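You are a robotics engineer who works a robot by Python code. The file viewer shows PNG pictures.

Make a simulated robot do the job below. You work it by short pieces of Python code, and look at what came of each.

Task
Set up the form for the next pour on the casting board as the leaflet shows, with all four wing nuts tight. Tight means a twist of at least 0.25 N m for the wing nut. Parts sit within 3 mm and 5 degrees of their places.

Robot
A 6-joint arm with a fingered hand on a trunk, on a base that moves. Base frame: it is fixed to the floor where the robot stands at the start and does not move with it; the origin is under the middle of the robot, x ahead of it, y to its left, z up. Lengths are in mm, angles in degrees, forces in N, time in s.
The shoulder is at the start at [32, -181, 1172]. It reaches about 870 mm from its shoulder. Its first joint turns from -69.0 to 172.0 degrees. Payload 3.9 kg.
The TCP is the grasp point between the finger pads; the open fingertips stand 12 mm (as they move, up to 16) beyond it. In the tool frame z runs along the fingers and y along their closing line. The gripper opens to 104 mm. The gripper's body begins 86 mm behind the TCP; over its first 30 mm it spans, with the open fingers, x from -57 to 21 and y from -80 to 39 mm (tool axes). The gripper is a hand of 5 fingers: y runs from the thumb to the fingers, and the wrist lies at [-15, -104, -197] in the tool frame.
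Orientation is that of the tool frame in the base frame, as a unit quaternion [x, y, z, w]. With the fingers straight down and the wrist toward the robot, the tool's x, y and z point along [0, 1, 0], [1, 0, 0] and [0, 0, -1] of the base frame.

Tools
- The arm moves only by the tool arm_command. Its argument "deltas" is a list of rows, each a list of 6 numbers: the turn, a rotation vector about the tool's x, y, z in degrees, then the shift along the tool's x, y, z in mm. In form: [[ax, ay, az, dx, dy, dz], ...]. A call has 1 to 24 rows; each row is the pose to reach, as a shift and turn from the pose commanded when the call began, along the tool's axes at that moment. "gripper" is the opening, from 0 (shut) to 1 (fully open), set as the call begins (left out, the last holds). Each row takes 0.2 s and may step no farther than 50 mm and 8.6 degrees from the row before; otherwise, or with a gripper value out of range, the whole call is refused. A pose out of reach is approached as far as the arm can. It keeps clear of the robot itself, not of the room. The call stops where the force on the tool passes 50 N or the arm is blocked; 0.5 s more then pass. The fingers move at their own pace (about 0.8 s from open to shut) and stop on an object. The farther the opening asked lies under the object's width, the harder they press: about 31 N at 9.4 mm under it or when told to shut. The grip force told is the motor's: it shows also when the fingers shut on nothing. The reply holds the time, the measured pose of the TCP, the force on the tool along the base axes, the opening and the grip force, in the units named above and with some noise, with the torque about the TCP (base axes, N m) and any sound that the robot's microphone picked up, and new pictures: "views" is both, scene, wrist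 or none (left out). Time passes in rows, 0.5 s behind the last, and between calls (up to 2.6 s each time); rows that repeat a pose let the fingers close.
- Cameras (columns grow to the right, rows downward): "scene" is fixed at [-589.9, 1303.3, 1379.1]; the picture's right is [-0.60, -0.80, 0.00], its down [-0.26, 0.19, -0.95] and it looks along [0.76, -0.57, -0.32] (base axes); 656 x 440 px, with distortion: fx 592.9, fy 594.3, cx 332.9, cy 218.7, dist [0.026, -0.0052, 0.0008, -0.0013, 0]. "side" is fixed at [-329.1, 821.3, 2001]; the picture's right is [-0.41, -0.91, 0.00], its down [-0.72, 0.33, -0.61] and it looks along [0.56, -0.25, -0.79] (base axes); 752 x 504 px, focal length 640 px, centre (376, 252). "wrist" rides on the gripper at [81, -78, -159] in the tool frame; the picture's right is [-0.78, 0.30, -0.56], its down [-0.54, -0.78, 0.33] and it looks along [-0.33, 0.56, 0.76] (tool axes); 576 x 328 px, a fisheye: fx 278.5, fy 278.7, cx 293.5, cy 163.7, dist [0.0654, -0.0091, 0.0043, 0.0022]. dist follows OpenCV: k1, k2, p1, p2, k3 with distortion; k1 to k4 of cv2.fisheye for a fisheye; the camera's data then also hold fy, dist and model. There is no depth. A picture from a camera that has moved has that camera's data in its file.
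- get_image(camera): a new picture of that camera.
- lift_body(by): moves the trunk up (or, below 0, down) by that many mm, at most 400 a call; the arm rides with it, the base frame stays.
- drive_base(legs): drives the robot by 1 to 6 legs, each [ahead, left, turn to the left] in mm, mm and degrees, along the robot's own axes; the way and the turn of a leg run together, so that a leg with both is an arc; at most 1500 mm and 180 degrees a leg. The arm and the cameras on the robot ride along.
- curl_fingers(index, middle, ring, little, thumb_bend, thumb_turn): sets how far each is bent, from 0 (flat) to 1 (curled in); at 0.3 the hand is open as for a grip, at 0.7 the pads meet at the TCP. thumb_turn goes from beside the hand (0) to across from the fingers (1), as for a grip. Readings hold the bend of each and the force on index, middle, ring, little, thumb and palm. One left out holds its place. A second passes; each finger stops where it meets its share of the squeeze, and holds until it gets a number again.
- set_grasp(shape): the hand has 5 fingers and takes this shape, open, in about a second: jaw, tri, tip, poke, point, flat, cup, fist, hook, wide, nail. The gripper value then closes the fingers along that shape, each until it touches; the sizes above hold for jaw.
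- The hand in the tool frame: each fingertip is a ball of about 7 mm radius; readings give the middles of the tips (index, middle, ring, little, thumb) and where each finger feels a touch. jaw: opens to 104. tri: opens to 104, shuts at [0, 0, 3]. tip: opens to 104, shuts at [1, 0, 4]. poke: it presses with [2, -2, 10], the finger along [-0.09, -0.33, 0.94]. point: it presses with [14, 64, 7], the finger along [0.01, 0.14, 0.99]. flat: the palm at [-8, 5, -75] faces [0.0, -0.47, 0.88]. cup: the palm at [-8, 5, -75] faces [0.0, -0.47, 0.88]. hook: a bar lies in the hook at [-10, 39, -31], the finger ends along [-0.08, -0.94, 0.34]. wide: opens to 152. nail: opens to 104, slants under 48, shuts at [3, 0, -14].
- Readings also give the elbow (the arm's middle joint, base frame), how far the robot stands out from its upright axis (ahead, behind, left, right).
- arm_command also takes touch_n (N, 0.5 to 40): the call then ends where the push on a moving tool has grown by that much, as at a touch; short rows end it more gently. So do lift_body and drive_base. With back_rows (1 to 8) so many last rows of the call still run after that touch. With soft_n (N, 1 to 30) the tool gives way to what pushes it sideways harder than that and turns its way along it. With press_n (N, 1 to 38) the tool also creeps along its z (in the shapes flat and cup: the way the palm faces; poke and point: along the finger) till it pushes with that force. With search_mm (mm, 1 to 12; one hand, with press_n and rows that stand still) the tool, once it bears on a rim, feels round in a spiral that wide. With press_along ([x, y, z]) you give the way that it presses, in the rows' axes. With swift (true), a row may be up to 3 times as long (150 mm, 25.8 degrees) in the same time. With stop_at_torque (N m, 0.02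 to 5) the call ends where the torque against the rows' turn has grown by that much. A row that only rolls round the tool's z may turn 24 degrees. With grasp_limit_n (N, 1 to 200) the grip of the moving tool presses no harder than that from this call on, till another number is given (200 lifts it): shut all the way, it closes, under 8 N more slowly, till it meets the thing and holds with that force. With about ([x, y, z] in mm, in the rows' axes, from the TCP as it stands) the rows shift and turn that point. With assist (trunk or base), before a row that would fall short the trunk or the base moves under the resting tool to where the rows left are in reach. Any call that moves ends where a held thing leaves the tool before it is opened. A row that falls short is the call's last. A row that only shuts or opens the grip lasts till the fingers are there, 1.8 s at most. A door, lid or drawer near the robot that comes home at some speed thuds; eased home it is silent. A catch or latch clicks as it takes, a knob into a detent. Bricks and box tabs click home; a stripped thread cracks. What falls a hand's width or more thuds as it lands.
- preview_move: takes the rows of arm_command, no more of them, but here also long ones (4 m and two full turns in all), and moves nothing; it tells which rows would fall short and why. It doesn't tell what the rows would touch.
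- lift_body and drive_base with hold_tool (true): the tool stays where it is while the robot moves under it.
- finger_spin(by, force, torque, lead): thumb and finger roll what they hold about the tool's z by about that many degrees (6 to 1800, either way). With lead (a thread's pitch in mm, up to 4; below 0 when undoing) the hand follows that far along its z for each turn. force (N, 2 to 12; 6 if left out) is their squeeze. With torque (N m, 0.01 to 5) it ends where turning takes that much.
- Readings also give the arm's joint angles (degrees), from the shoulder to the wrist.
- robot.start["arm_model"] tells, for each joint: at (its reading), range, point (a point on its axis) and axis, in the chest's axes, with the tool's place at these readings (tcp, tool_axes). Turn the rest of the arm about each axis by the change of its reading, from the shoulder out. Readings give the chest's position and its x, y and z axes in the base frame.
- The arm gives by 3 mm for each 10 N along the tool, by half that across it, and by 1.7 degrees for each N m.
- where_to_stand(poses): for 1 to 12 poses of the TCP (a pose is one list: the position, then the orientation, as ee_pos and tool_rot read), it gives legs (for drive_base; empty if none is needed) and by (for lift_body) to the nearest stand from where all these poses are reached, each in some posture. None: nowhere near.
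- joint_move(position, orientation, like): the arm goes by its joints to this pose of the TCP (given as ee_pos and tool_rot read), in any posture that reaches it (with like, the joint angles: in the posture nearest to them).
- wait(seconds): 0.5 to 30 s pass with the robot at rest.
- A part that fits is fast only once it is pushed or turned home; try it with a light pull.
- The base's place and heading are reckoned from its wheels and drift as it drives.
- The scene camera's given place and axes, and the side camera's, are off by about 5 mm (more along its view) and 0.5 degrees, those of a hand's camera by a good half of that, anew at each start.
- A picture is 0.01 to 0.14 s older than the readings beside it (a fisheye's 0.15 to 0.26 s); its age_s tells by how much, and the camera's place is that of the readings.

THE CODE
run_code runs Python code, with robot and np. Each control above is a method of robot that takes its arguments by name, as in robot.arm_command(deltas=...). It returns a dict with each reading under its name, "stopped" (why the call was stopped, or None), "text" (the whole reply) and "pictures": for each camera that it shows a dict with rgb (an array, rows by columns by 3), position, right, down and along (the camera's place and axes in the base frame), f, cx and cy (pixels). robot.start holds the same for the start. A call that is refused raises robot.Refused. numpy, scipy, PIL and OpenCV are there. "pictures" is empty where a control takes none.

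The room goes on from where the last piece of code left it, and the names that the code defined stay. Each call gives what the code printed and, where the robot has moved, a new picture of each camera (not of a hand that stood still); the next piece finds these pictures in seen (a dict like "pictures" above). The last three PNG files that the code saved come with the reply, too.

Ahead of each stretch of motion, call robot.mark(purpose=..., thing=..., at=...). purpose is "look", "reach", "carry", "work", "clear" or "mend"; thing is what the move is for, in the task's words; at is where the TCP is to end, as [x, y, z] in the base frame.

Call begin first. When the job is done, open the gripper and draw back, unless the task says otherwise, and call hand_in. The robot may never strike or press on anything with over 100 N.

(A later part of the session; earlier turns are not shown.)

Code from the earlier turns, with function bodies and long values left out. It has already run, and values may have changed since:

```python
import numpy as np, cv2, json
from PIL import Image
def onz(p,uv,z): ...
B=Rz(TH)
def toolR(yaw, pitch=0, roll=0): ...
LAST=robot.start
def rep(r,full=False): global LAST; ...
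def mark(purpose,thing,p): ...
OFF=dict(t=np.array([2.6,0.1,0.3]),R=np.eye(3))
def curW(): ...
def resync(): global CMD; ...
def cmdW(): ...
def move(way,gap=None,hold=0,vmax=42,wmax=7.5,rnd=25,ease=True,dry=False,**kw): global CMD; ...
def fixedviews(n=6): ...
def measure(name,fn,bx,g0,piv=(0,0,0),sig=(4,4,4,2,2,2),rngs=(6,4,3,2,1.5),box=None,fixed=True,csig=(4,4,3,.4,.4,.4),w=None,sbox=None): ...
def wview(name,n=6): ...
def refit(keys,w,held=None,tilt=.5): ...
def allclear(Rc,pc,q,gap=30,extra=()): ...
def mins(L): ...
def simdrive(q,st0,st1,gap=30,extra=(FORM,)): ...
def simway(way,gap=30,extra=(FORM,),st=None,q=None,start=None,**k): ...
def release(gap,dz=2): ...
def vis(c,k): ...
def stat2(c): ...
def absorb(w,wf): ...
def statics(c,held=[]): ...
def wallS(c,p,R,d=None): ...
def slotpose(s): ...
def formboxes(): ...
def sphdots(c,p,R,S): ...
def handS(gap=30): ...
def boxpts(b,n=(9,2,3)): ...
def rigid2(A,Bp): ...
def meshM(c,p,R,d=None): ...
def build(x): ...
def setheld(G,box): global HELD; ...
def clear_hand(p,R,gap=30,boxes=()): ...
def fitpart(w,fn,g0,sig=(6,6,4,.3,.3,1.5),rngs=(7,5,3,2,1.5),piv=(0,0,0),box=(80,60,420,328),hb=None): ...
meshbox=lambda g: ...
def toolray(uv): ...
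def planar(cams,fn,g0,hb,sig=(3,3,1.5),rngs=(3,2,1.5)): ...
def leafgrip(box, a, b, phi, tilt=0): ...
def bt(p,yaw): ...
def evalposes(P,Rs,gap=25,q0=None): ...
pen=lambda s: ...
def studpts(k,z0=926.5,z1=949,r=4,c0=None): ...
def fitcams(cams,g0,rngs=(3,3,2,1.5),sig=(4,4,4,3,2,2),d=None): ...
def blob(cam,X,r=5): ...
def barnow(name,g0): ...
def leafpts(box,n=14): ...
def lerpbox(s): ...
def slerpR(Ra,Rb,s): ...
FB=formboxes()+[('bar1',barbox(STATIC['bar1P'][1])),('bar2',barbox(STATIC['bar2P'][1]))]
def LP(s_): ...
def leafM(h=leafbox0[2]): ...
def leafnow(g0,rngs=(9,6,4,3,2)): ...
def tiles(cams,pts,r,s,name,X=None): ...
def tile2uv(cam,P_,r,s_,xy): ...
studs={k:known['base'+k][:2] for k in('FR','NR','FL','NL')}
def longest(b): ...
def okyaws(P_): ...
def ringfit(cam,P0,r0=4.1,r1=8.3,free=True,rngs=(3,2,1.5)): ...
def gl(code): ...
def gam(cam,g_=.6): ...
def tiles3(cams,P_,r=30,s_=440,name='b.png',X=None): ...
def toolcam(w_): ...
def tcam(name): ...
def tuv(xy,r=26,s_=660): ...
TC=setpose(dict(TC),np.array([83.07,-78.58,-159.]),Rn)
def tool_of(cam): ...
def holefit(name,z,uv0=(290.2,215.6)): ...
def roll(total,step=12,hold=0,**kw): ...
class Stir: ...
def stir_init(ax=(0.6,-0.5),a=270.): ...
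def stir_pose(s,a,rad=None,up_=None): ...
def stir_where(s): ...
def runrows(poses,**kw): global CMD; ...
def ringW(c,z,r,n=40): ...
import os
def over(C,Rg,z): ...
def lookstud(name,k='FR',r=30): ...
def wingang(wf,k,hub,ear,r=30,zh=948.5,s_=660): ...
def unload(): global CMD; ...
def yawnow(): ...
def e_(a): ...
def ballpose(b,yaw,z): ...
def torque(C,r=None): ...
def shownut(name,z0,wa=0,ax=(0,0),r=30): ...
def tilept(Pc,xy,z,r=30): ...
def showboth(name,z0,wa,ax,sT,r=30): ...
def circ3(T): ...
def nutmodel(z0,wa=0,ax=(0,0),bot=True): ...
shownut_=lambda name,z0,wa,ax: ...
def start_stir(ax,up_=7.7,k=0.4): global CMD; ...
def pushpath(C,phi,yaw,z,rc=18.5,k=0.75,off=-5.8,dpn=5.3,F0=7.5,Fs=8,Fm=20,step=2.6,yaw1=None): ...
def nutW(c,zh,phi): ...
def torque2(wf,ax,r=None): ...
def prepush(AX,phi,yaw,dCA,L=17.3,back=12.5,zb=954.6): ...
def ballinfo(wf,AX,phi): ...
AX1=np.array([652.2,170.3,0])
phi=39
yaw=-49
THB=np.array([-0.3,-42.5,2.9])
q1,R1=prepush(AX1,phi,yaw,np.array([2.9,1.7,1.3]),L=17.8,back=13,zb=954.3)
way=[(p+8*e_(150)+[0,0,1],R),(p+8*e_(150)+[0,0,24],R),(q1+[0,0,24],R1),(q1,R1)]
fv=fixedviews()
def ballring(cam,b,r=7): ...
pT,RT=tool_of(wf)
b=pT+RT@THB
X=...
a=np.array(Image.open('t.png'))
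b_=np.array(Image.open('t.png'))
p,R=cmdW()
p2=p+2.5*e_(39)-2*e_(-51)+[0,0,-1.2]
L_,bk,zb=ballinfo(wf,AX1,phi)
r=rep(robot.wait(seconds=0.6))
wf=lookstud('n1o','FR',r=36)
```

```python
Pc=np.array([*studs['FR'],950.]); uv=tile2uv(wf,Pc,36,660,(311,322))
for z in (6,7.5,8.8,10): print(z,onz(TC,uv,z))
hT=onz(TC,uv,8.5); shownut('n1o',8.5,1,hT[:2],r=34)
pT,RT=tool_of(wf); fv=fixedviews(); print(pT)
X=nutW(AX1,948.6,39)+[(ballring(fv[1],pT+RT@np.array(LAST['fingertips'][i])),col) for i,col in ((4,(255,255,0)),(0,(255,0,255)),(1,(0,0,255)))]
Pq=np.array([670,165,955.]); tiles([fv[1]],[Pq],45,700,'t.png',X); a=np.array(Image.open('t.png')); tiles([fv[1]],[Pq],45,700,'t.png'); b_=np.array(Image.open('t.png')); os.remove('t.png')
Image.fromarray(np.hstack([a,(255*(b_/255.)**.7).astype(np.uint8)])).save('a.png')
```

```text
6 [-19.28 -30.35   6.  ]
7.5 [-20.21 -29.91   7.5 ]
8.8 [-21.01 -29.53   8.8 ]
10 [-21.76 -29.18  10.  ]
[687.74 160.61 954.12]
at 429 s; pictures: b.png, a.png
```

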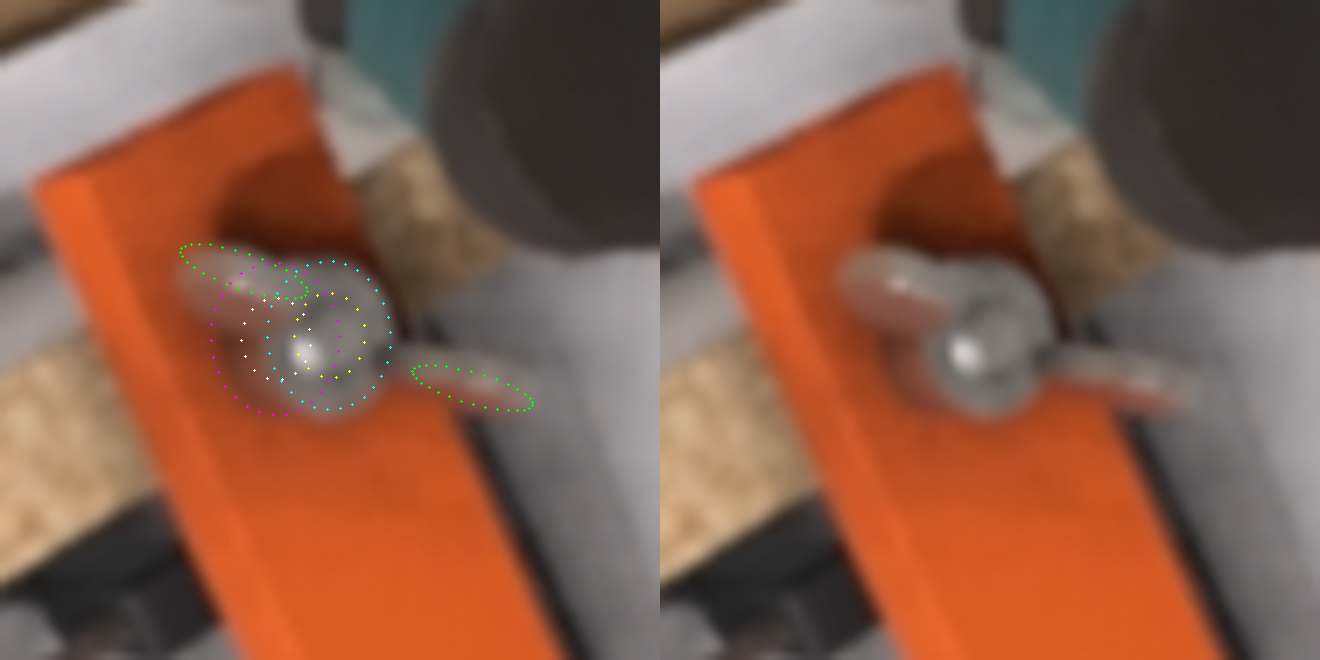

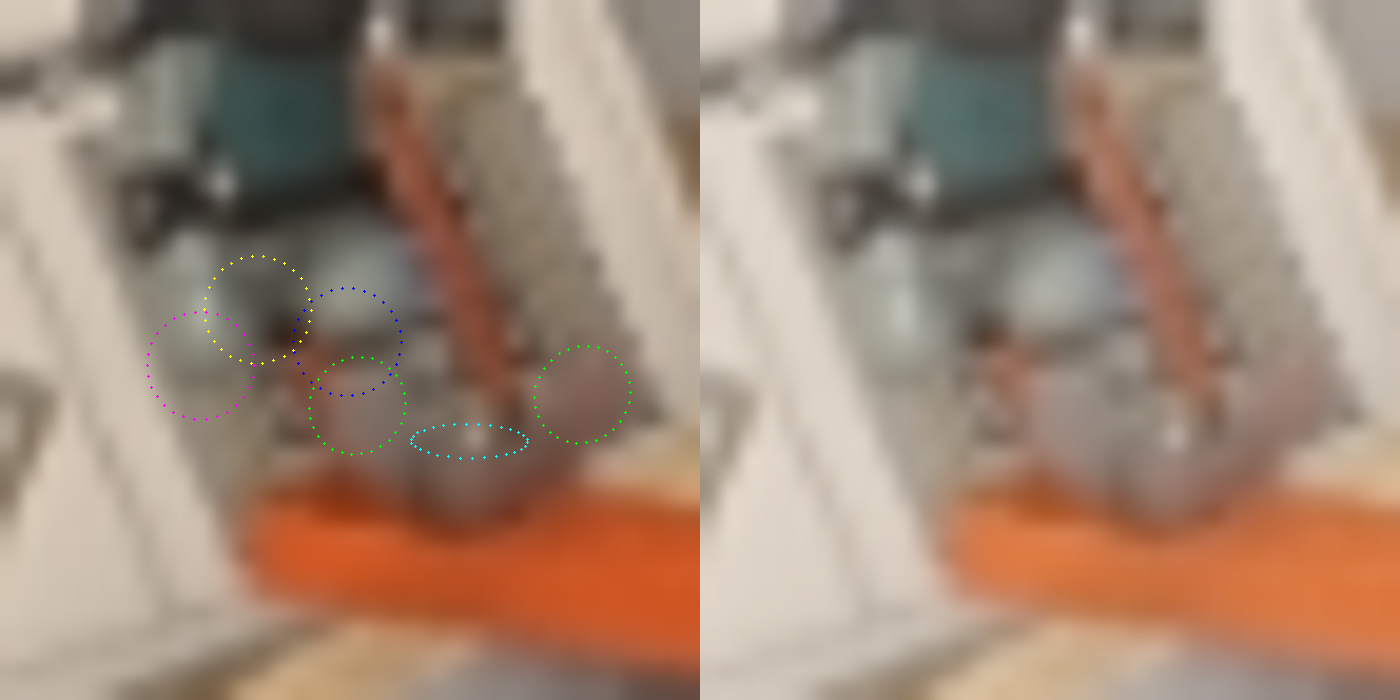

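```python
resync(); p,R=cmdW(); p2=p-4.6*e_(40)+[0,0,-2.0]
mark('mend','wing nut 1: set the thumb behind its wing',p2)
r=move([(p-2*e_(40)+[0,0,16],R)],vmax=8,ease=False)
r=runrows([(p2+[0,0,h],R) for h in (18,18,18,14,8,3,0,0,0)],gripper=84/104,grasp_limit_n=200); print(r['fingertips'])
THB=np.array([-0.3,-49.5,2.8])
def checkball(name,k,AX,phi):
    wf,_=measure(name,None,None,None); pT,RT=tool_of(wf); print('cam',pT,'arm',curW()[0]); ballinfo(wf,AX,phi); fv=fixedviews()
    X=nutW(AX,948.6,phi); Pq=np.array([*studs[k],955.]); ims=[]
    for cam in (wf,fv[1],fv[0]):
        tiles([cam],[Pq],36,460,'t.png',X+[(ballring(cam,pT+RT@THB),(255,255,0))]); a=np.array(Image.open('t.png')); tiles([cam],[Pq],36,460,'t.png'); ims.append(np.vstack([a,(255*(np.array(Image.open('t.png'))/255.)**.75).astype(np.uint8)]))
    os.remove('t.png'); Image.fromarray(np.hstack(ims)).save('a.png'); return wf
wf=checkball('n1p','FR',AX1,39)
```

```text
rows 3 sv 65 margin 33 elbow z 1135 vmin 198 dq 1 q [ 46.  13.  48. -26. -82.  70.]
t 430.4 stop None | tcp [686.8 183.  971.4] yaw -48.2 z [0.0, -0.002, -1.0] F [ 0.2 -0.2  0. ] M [-0.01 -0.   -0.01] gap 0.0 gf 23.7 ff [0.0, 0.0, 0.0, 0.0, 0.1, 0.1]
   > joints allow a turn about the tool's z of: [20.0, -110.0]
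rows 9 sv 66 margin 33 elbow z 1130 vmin 196 dq 1 q [ 45.  13.  47. -26. -79.  71.]
t 432.3 stop None | tcp [685.3 181.  951.7] yaw -48.3 z [0.0, -0.002, -1.0] F [ 0.1 -0.5 -0.1] M [-0.02 -0.   -0.01] gap 83.2 gf 0.1 ff [0.0, 0.1, 0.0, 0.0, 0.0, 0.0]
   > mean force: [-0.44, 0.04, -0.1]
   > joints allow a turn about the tool's z of: [20.0, -110.0]
[[8.2, 48.8, 3.8], [-9.0, 49.1, 3.5], [-25.0, -6.4, -56.1], [-36.2, -7.8, -62.4], [-0.3, -49.6, 3.0]]
cam [ 4.5  -1.92 -3.27 -0.29  0.57  0.46] sd [0.67 0.6  0.81 0.19 0.16 0.09]
cam [681.75 154.79 949.43] arm [680.23 157.36 952.04]
ball L 11.9 back 18.8 z 946.4 by reading [-0.1  0.1 -0.2]
at 432 s; pictures: scene, wrist, side, a.png
```

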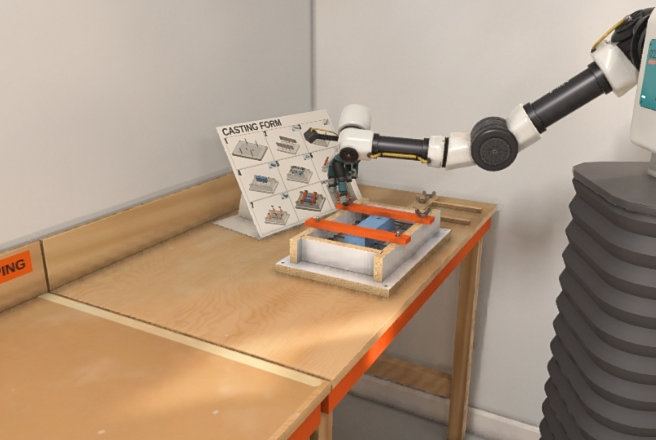

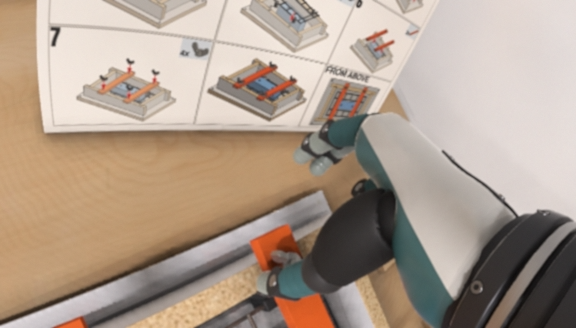

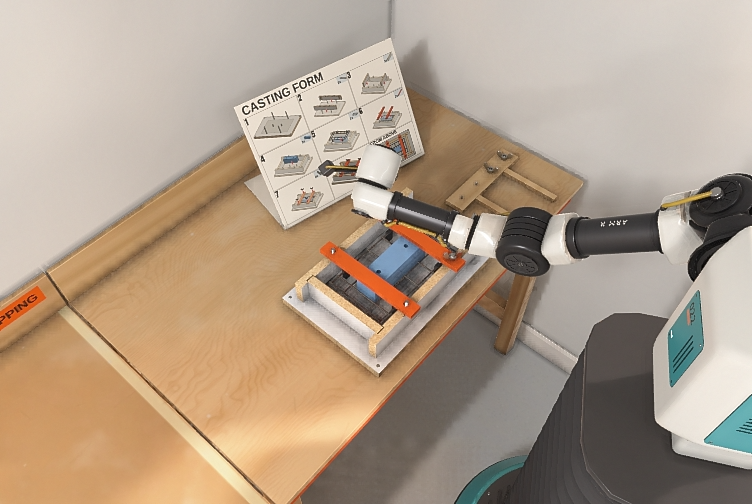

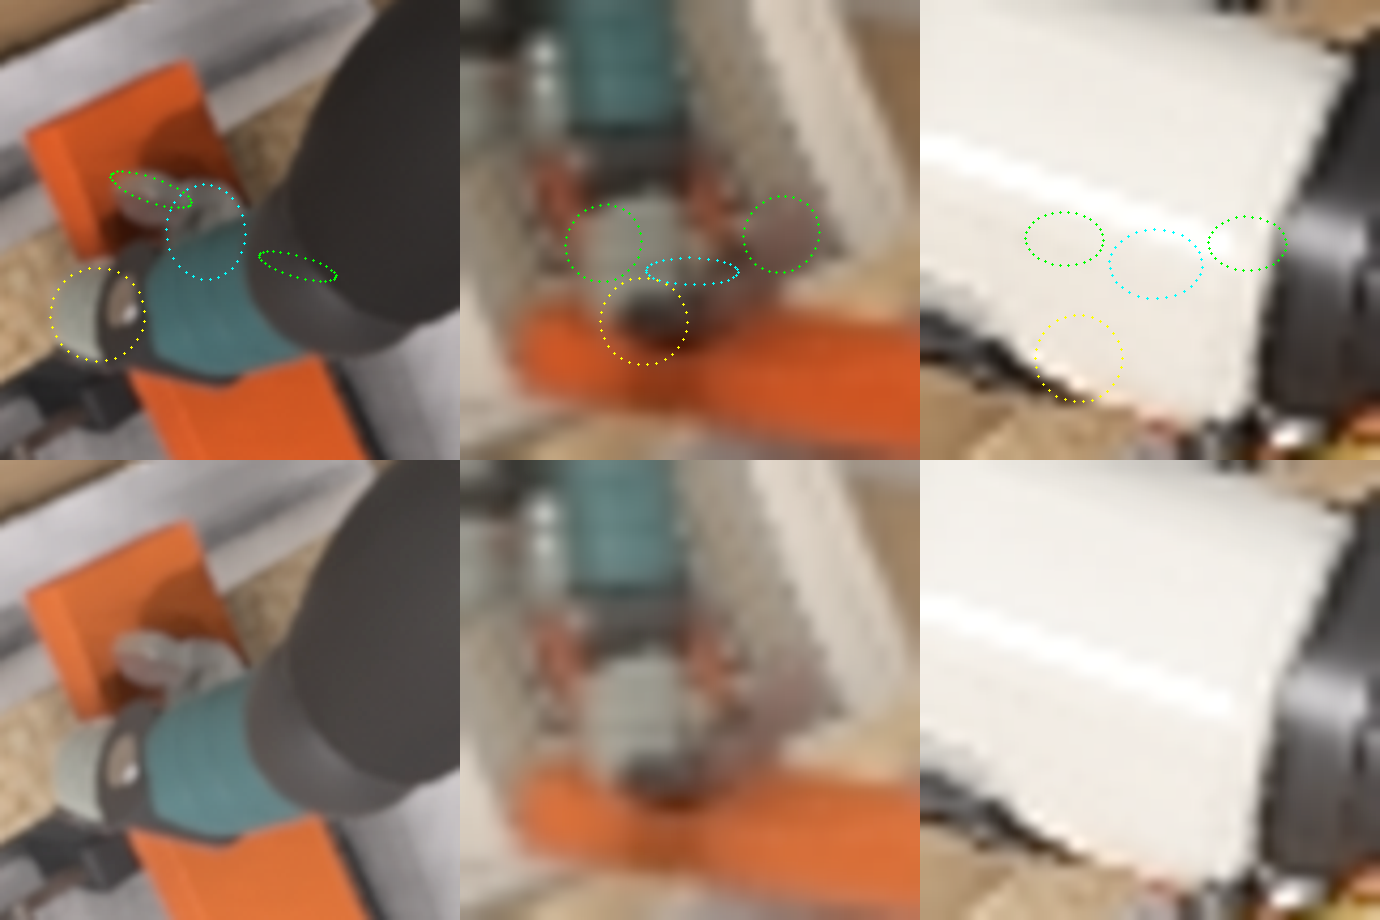

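```python
def tool_at(wf,AX,z):
    # slide the tool along the wrist camera's ray to the hub till the TCP is at height z
    pT,RT=tool_of(wf); H=np.array([AX[0],AX[1],948.6]); d=wf['position']-H; return pT+d*(z-pT[2])/d[2],RT
fv=fixedviews(); ims=[]
for z in (953.5,955.5,957.5):
    pT,RT=tool_at(wf,AX1,z); b=pT+RT@THB; d=b-AX1; print(z,'L %.1f back %.1f zb %.1f'%(d[:2]@e_(39)[:2],-d[:2]@e_(-51)[:2],b[2]))
    X=nutW(AX1,948.6,39)+[(ballring(fv[1],b),(255,255,0))]+[(ballring(fv[1],pT+RT@np.array(LAST['fingertips'][i])),(255,0,255)) for i in (0,1)]
    cam=dict(fv[1]); cam['rgb']=(255*(cam['rgb']/255.)**.75).astype(np.uint8)
    tiles([cam],[np.array([665,180,958.])],42,460,'t.png',X); ims.append(np.array(Image.open('t.png')))
tiles([cam],[np.array([665,180,958.])],42,460,'t.png'); ims.append(np.array(Image.open('t.png'))); os.remove('t.png')
Image.fromarray(np.vstack([np.hstack(ims[:2]),np.hstack(ims[2:])])).resize((1300,1300),Image.BICUBIC).save('a.png')
```

```text
953.5 L 14.4 back 20.1 zb 950.5
955.5 L 15.6 back 20.8 zb 952.5
957.5 L 16.8 back 21.4 zb 954.5
at 432 s; pictures: a.png
```

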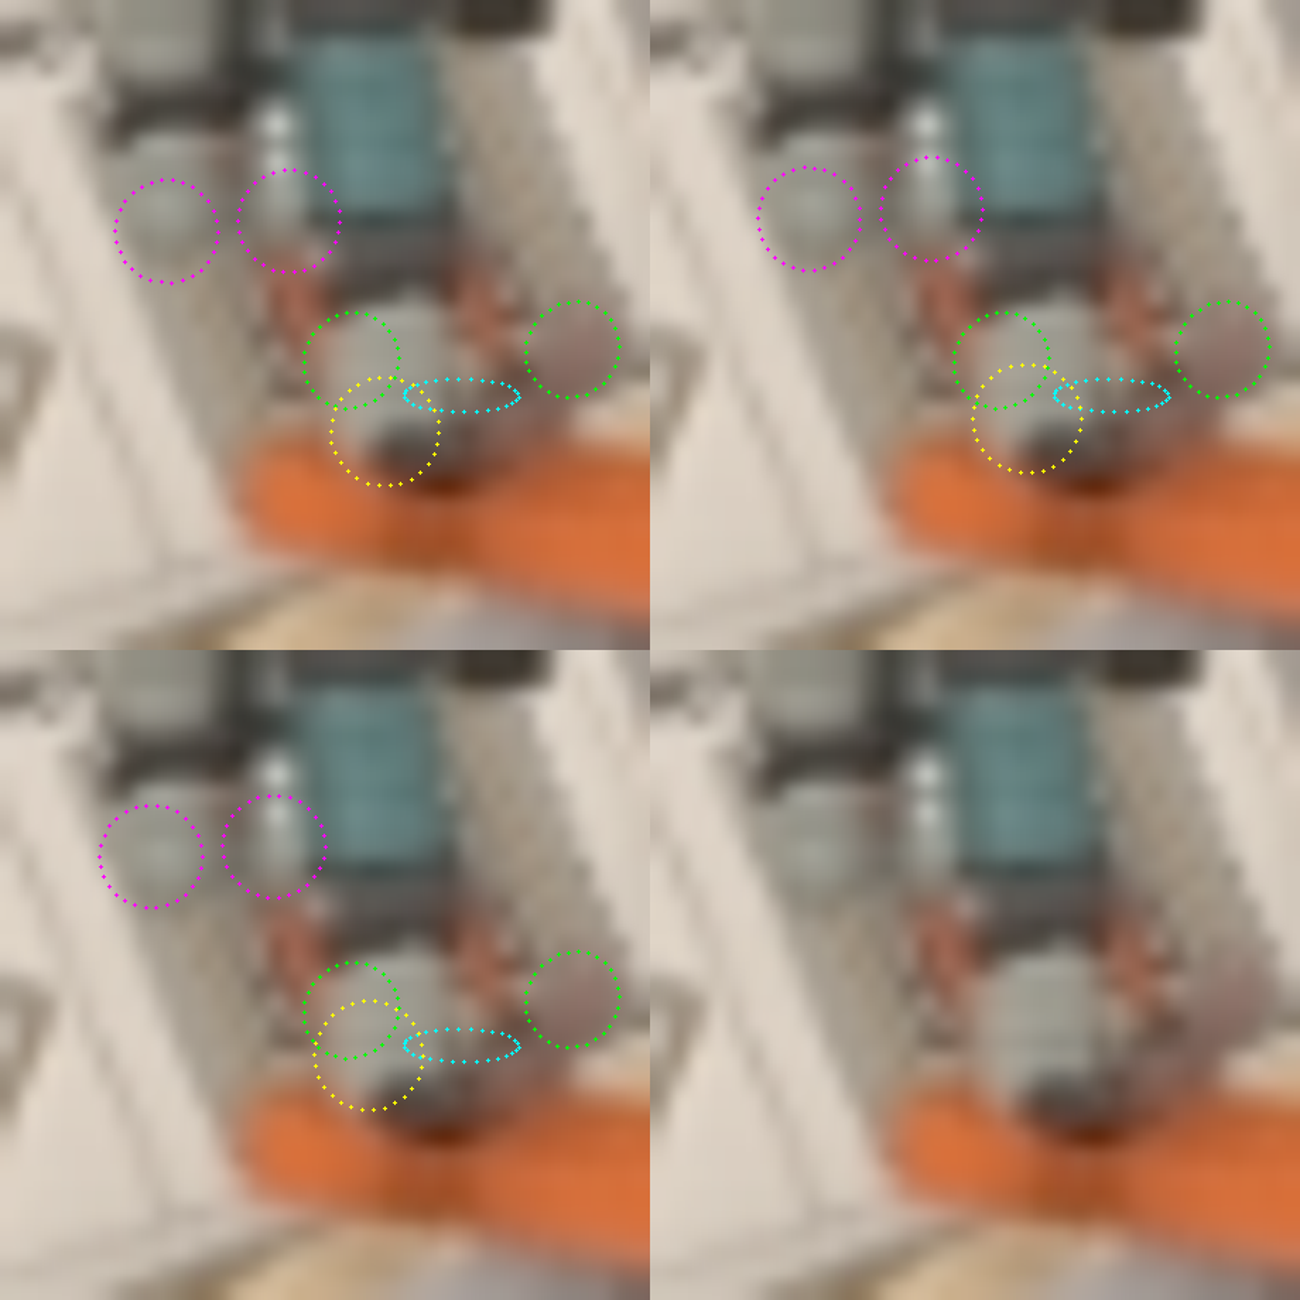

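```python
p,R=cmdW(); p2=p+1.2*e_(40)+[0,0,0.6]
mark('work','wing nut 1: tighten by its wing',p2)
r=runrows([(p2,R)]*14,gripper=0,grasp_limit_n=26); print(r['fingertips'])
r=rep(robot.wait(seconds=0.6)); print(r['fingertips'])
wf,_=measure('n1q',None,None,None); pT,RT=tool_of(wf); print(pT,curW()[0]); torque2(wf,AX1[:2]); torque([649.3,168.6])
def torque3(wf,AX,z,r=None):
    r=r or LAST; pT,RT=tool_at(wf,AX,z); F=OFF['R']@B.T@np.array(r.get('mean force',r['wrist_force'])); d=pT[:2]-AX[:2]
    o='z %.1f: by sensor %.3f'%(z,r['moment'][2]+(d[0]*F[1]-d[1]*F[0])/1000)
    for nm,key in (('touch','touch'),('ball','fingertips')):
        if r.get(key) and r[key][4]:
            q_=pT+RT@np.array(r[key][4]); d=q_[:2]-AX[:2]; o+=' | by %s %.3f (rho %.1f ang %.0f z %.1f)'%(nm,(d[0]*F[1]-d[1]*F[0])/1000,np.hypot(*d),np.degrees(np.arctan2(d[1],d[0])),q_[2])
    print(o)
z=curW()[0][2]+3.3; torque3(wf,AX1,z); fv=fixedviews(); pT,RT=tool_at(wf,AX1,z); b=pT+RT@np.array(LAST['fingertips'][4]); ims=[]
for cam in (wf,fv[1]):
    cam=dict(cam); cam['rgb']=(255*(cam['rgb']/255.)**.75).astype(np.uint8)
    tiles([cam],[np.array([*studs['FR'],955.])],36,660,'t.png',nutW(AX1,948.6,30)+[(ballring(cam,b),(255,255,0))]); ims.append(np.array(Image.open('t.png')))
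os.remove('t.png'); Image.fromarray(np.hstack(ims)).save('a.png')
```

```text
rows 14 sv 65 margin 36 elbow z 1132 vmin 197 dq 1 q [ 46.  13.  46. -26. -79.  71.]
t 435.6 stop None | tcp [685.9 183.5 952.3] yaw -48.2 z [-0.002, -0.0, -1.0] F [-4.   3.7 -0.2] M [-0.01  0.03  0.01] gap 20.7 gf 25.6 ff [0.1, 0.0, 0.0, 0.0, 5.7, 0.1]
   > mean force: [-0.24, 0.12, 0.08]
   > touch: [-, -, -, -, [-0.4, -29.9, 2.9]]
   > joints allow a turn about the tool's z of: [20.0, -110.0]
[[7.9, 3.1, 3.6], [-8.7, 4.1, 2.5], [-25.0, -6.4, -56.1], [-36.2, -7.8, -62.4], [0.1, -35.9, 2.9]]
t 436.2 stop None | tcp [680.8 191.8 952.3] yaw -47.9 z [-0.009, 0.005, -1.0] F [-13.5  14.9   2.1] M [ 0.07  0.06 -0.02] gap 0.7 gf 26.0 ff [1.8, 2.0, 0.0, 0.0, 23.1, 0.0]
   > mean force: [-16.33, 5.21, 0.39]
   > touch: [[0.8, -16.9, -1.3], [-8.3, -17.0, -1.2], -, -, [-1.8, -19.9, 2.0]]
[[3.8, -12.6, -2.8], [-11.2, -11.5, -4.1], [-24.8, -6.3, -61.9], [-36.6, -6.5, -66.9], [-1.5, -25.0, 2.2]]
cam [ 4.68 -2.38 -2.77 -0.82  0.27  0.11] sd [0.46 0.65 0.68 0.14 0.16 0.08]
[676.91 166.88 949.68] [675.96 168.22 952.63]
camera-based torque: by sensor 0.230 | by touch 0.254 (rho 14.8 ang 45 z 948.0) | by ball 0.268 (rho 16.4 ang 63 z 947.9)
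F [-12.4  11.8   0.4] torque by sensor 0.291 by thumb lever 0.325 thumb rho 19.7 ang 62.5 z 950.6 thumb in tool [-1.5, -25.0, 2.2]
z 955.9: by sensor 0.301 | by touch 0.325 (rho 19.0 ang 51 z 954.3) | by ball 0.339 (rho 20.9 ang 65 z 954.2)
at 436 s; pictures: scene, wrist, side, a.png
```

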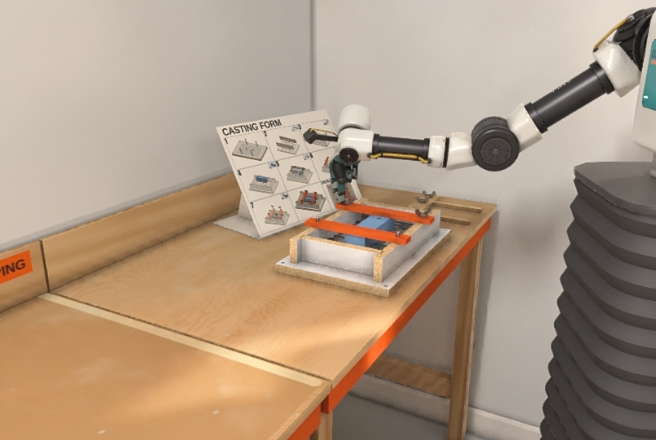

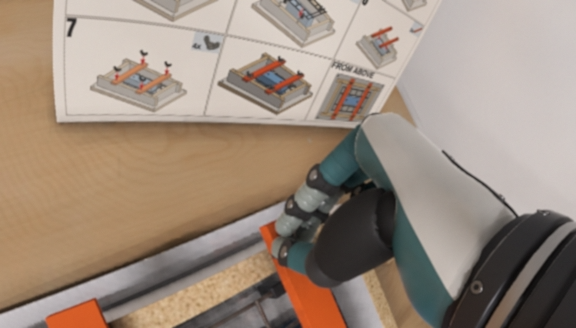

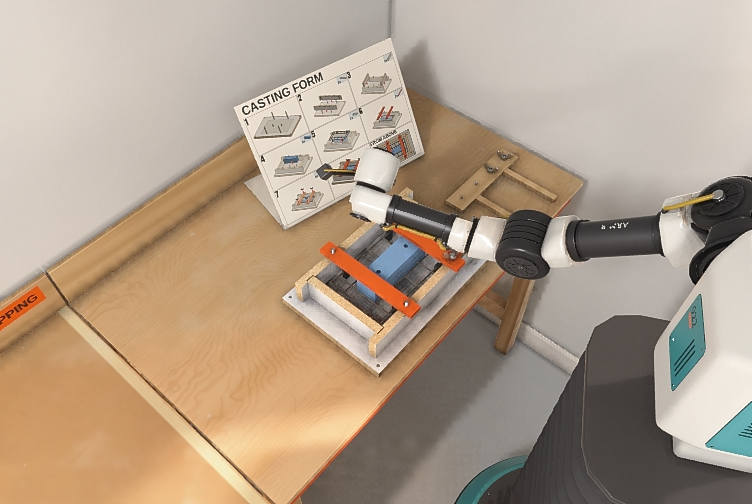

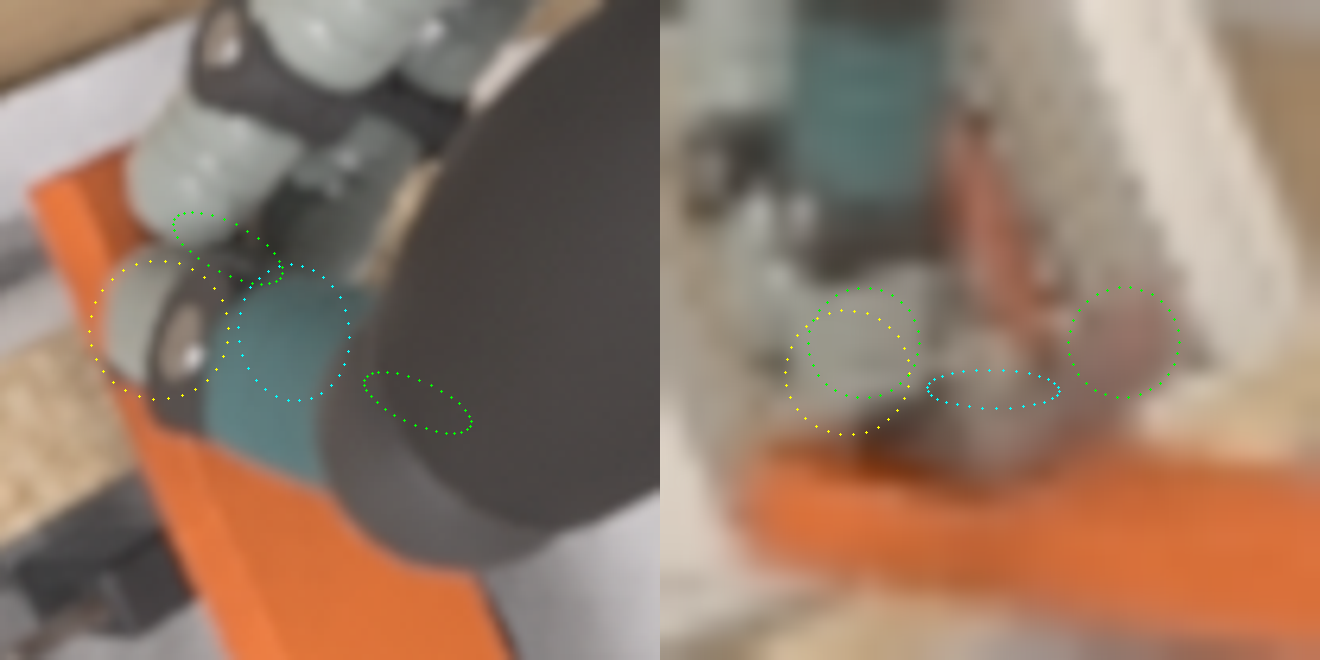

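```python
r=rep(robot.wait(seconds=0.5)); print(r['fingertips'],r['bend']); torque([649.3,168.6])
```

```text
t 436.7 stop None | tcp [680.7 191.7 952.3] yaw -48.0 z [-0.007, 0.005, -1.0] F [-12.6  15.6   2.4] M [ 0.03  0.07 -0.04] gap 0.5 gf 26.3 ff [2.0, 2.1, 0.0, 0.1, 23.1, 0.0]
   > mean force: [-18.31, 7.69, 1.73]
   > touch: [[1.0, -17.0, -1.3], [-8.1, -16.7, -2.0], -, -, [-1.9, -20.0, 2.4]]
[[3.8, -12.6, -2.8], [-11.2, -11.5, -4.1], [-24.5, -6.8, -65.1], [-36.7, -5.3, -70.4], [-1.5, -25.0, 2.2]] [0.75, 0.76, 1.0, 1.0, 0.58, 1.0]
F [-13.1  14.9   1.7] torque by sensor 0.351 by thumb lever 0.363 thumb rho 19.7 ang 62.8 z 950.6 thumb in tool [-1.5, -25.0, 2.2]
at 437 s; pictures: scene, wrist, side
```

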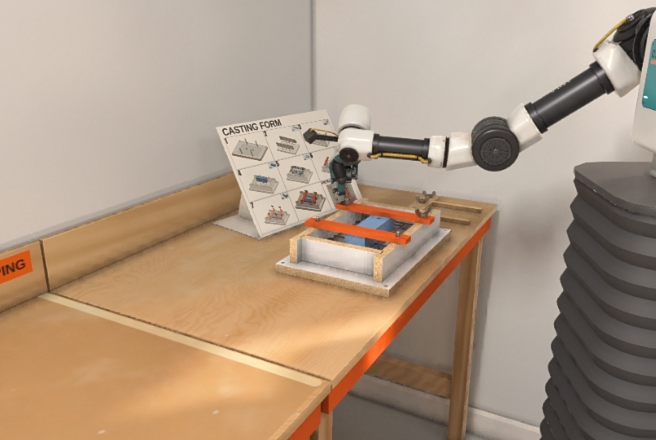

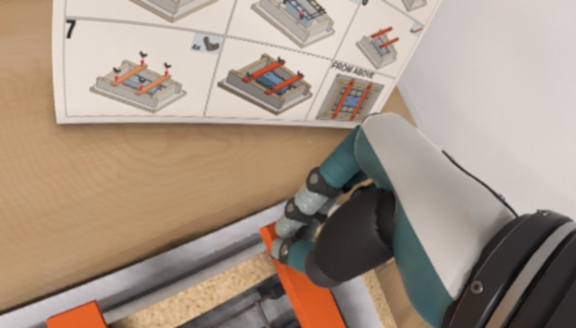

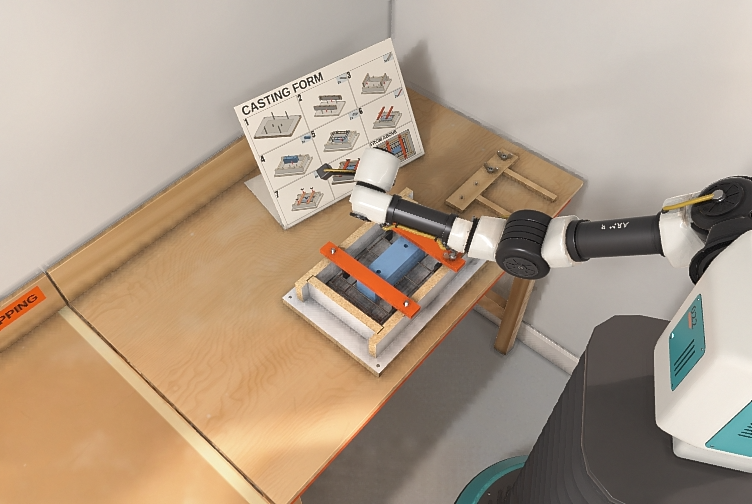

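```python
p,R=cmdW(); d=e_(-57)
r=runrows([(p+d*s,R) for s in (1.5,3,4.5,6,6,6,6,6)]); print(r['fingertips']); torque([649.3,168.6])
wf,_=measure('n1r',None,None,None); z=curW()[0][2]+3.3; torque3(wf,AX1,z); fv=fixedviews(); pT,RT=tool_at(wf,AX1,z); b=pT+RT@np.array(LAST['fingertips'][4]); ims=[]
for cam in (wf,fv[1]):
    cam=dict(cam); cam['rgb']=(255*(cam['rgb']/255.)**.75).astype(np.uint8)
    tiles([cam],[np.array([*studs['FR'],955.])],36,660,'t.png',nutW(AX1,948.6,30)+[(ballring(cam,b),(255,255,0))]); ims.append(np.array(Image.open('t.png')))
os.remove('t.png'); Image.fromarray(np.hstack(ims)).save('a.png')
```

```text
rows 8 sv 61 margin 36 elbow z 1138 vmin 198 dq 3 q [ 47.  13.  43. -26. -77.  71.]
t 438.5 stop None | tcp [682.9 188.9 952.4] yaw -48.0 z [-0.009, 0.005, -1.0] F [-15.6  17.8   2.6] M [ 0.09  0.09 -0.08] gap 0.3 gf 26.1 ff [1.4, 0.5, 0.0, 0.0, 24.7, 0.1]
   > mean force: [-21.5, 9.36, 1.94]
   > touch: [[0.1, -17.5, -0.6], [-7.8, -19.5, -2.8], -, -, [-0.9, -20.9, 3.2]]
   > joints allow a turn about the tool's z of: [20.0, -110.0]
[[3.8, -12.6, -2.8], [-11.0, -13.6, -3.7], [-25.3, -4.4, -65.6], [-36.7, -5.3, -70.4], [-0.8, -25.9, 3.4]]
F [-15.2  17.8   1.9] torque by sensor 0.382 by thumb lever 0.438 thumb rho 19.3 ang 54.9 z 949.6 thumb in tool [-0.8, -25.9, 3.4]
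cam [ 4.1  -2.61 -2.78 -0.74  0.14  0.23] sd [0.48 0.68 0.75 0.15 0.17 0.08]
z 956.0: by sensor 0.396 | by touch 0.456 (rho 19.4 ang 40 z 953.2) | by ball 0.458 (rho 20.2 ang 55 z 953.1)
at 439 s; pictures: scene, wrist, side, a.png
```

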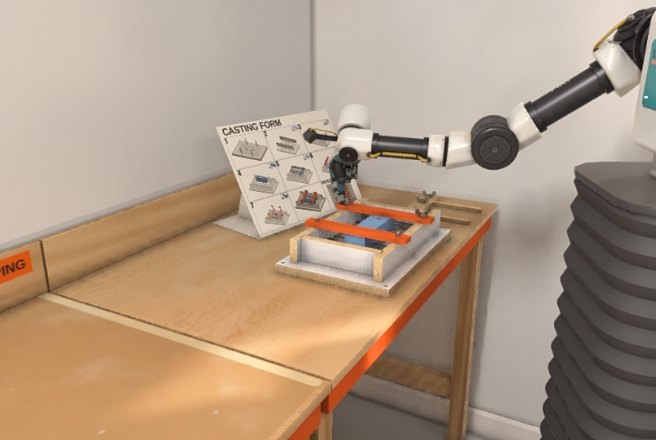

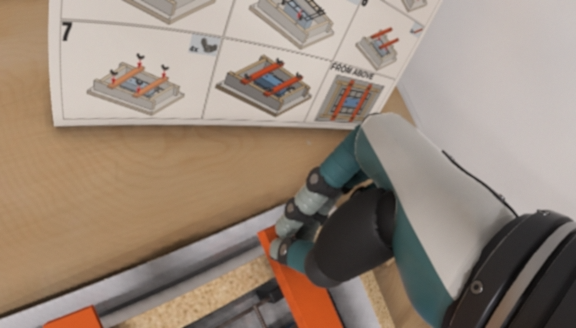

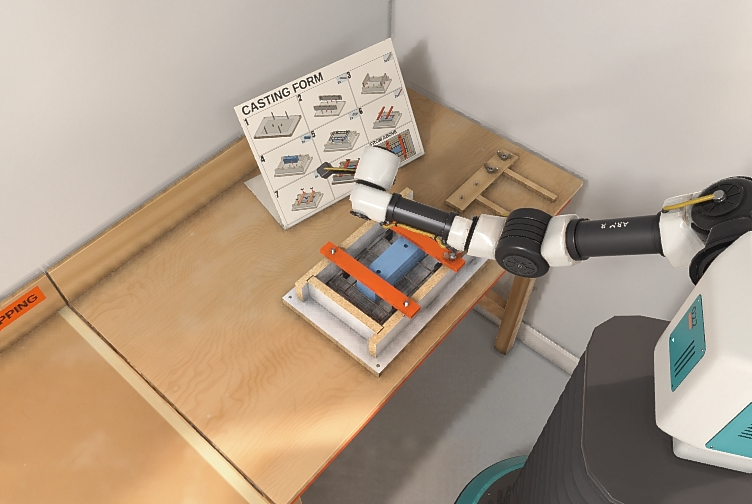

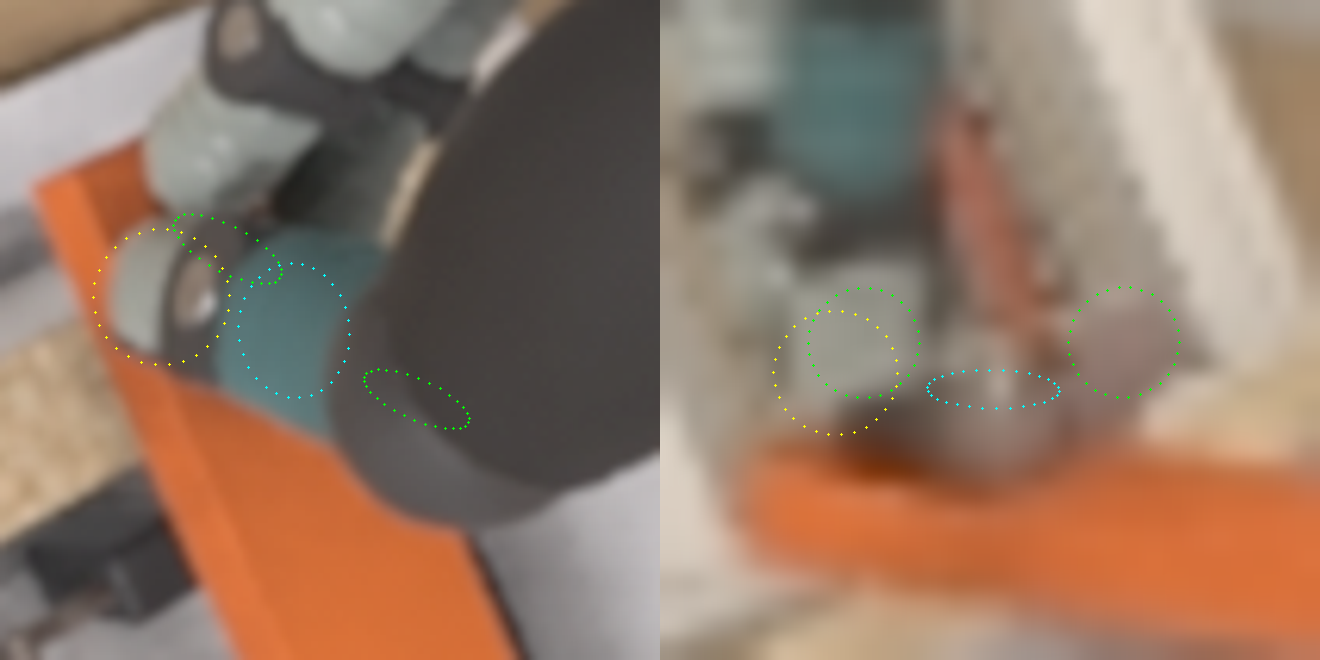

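```python
p,R=cmdW(); N3=np.array([572.2,-160.3,874.]); Rg=toolR(-82)
way=[(p+7*e_(130),R),(p+7*e_(130)+[0,0,28],R),(np.array([630,30,990.]),toolR(-65)),(np.array([N3[0],N3[1]+10,955.]),Rg),(over(N3,Rg,911),Rg)]
print(simway(way+[(over(N3,Rg,875),Rg)],36,extra=FB)[0])
mark('clear','wing nut 1',way[1][0])
r=move(way[:2],gap=66,vmax=9,rnd=3,grasp_limit_n=200)
mark('reach','wing nut 3',[N3[0],N3[1],875])
r=move(way[2:],gap=35,hold=2)
w=wview('n3a'); pA,RA=curW(); print(pA,cmdW()[0],yawnow(),RA[:,2]); nT=RA.T@(N3-pA); print('by arm',nT)
shownut('n3a',nT[2],0,nT[:2])
```

```text
{'leaf': 115, 'room': 116, 'table': 8, 'far': 23, 'near': 155, 'eR': 39, 'eL': 199, 'coreP': 85, 'sFL': 126, 'sFR': 6, 'sNL': 221, 'sNR': 183, 'bar1': 116, 'bar2': 9, 'armroom': 224, 'arm': 53, 'sv': 55, 'mg': 18, 'err': 0}
rows 5 sv 62 margin 32 elbow z 1136 vmin 198 dq 2 q [ 47.  13.  49. -25. -83.  69.]
t 440.0 stop None | tcp [686.2 183.3 982.4] yaw -48.2 z [0.001, -0.004, -1.0] F [ 0.5  0.2 -0.3] M [-0.    0.01 -0.01] gap 67.6 gf 0.0 ff [0.0, 0.0, 0.0, 0.0, 0.0, 0.0]
   > joints allow a turn about the tool's z of: [20.0, -120.0]
rows 12 sv 58 margin 17 elbow z 1103 vmin -29 dq 6 q [ 15.  45.  63.   6. -87.  93.]
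t 442.8 stop None | tcp [ 581.6 -139.1  910. ] yaw -80.6 z [0.001, 0.004, -1.0] F [-0.6  0.2 -0.5] M [-0.01  0.   -0.03] gap 35.0 gf 0.0 ff [0.1, 0.1, 0.1, 0.0, 0.1, 0.0]
   > mean force: [0.31, -0.08, -0.02]
   > joints allow a turn about the tool's z of: [30.0, -80.0]
[ 570.61 -160.77  910.46] [ 571.75 -160.67  911.  ] -81.66904111909054 [ 0.  0. -1.]
by arm [ 1.58 -0.12 36.46]
at 443 s; pictures: scene, wrist, side, b.png
```

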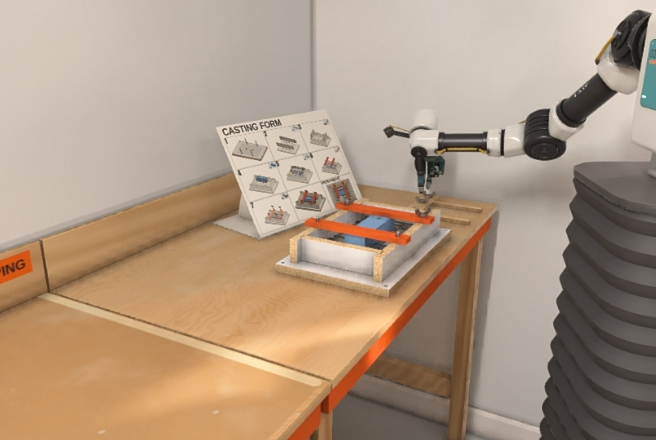

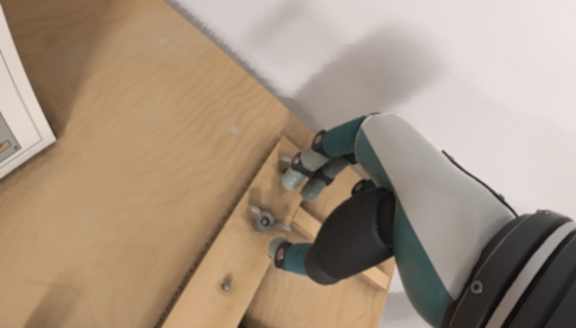

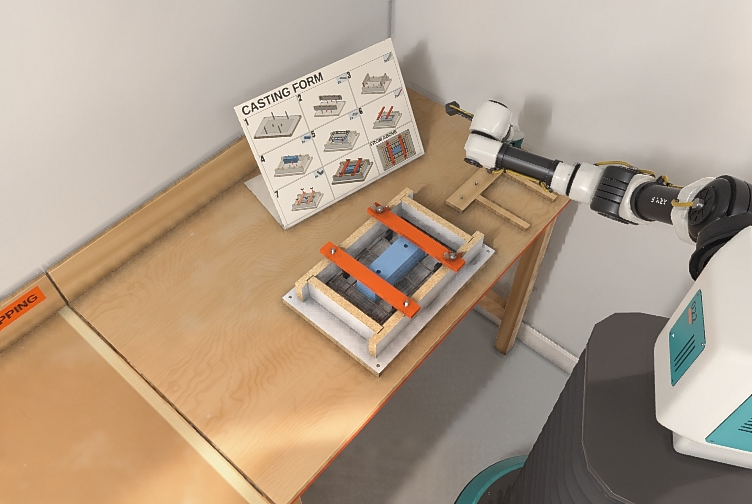

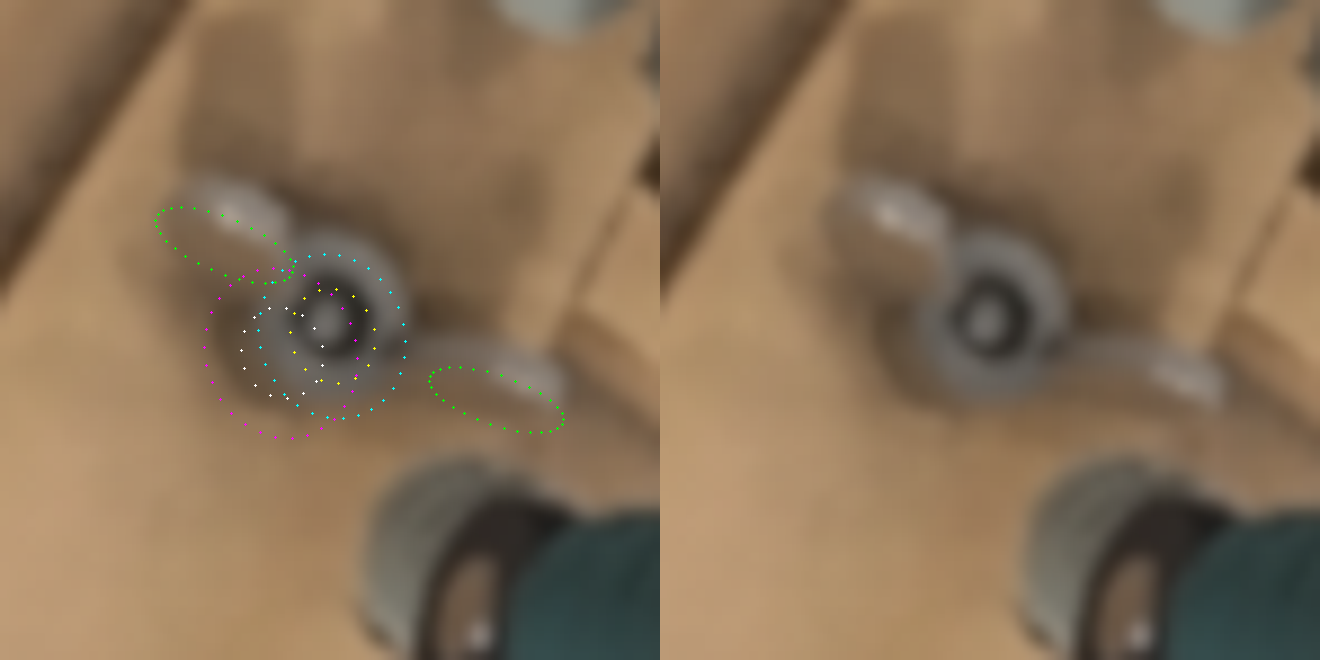

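```python
resync(); h3=tilept(nT,(333,316),nT[2]); NA=pA+RA@h3; print(h3,NA); AXT=np.array([0.3,0.3,0])
mark('reach','wing nut 3',over(NA,Rg,875))
move([(over(NA,Rg,900),Rg),(over(NA,Rg,879.5),Rg)],vmax=14,rnd=4)
r=move([(over(NA,Rg,870),Rg)],vmax=2,ease=False,touch_n=2); print(r.get('touch'))
w=wview('n3b'); shownut('n3b',-1,0,AXT[:2]); print(curW()[0])
```

```text
[ 2.32  1.54 36.46] [ 573.18 -161.84  874.  ]
rows 4 sv 57 margin 29 elbow z 1109 vmin -20 dq 3 q [ 18.  41.  55.   2. -81.  93.]
t 444.1 stop None | tcp [ 585.2 -138.9  879.1] yaw -81.2 z [-0.001, 0.004, -1.0] F [-0.1 -0.5  0.5] M [-0.04 -0.01 -0.02] gap 35.0 gf 0.1 ff [0.0, 0.0, 0.0, 0.0, 0.0, 0.1]
   > joints allow a turn about the tool's z of: [20.0, -90.0]
rows 5 sv 56 margin 34 elbow z 1107 vmin -4 dq 1 q [ 19.  41.  53.   1. -80.  93.]
t 445.4 stop stopped in row 4: the force on the tool changed by as much as was asked; the commanded pose now lies on the row's line, as far along as the tool got | tcp [ 583.3 -140.   874.6] yaw -81.2 z [-0.001, 0.004, -1.0] F [-0.8  0.6  0.9] M [0. 0. 0.] gap 35.0 gf 0.1 ff [0.6, 0.0, 0.0, 0.1, 0.0, 0.0]
   > touch: [[12.9, 24.8, 11.9], -, -, -, -]
   > joints allow a turn about the tool's z of: [20.0, -90.0]
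   > stopped in row 4: the force on the tool changed by as much as was asked; the commanded pose now lies on the row's line, as far along as the tool got
[[12.9, 24.8, 11.9], None, None, None, None]
[ 572.3  -161.72  875.06]
at 445 s; pictures: scene, wrist, side, b.png
```

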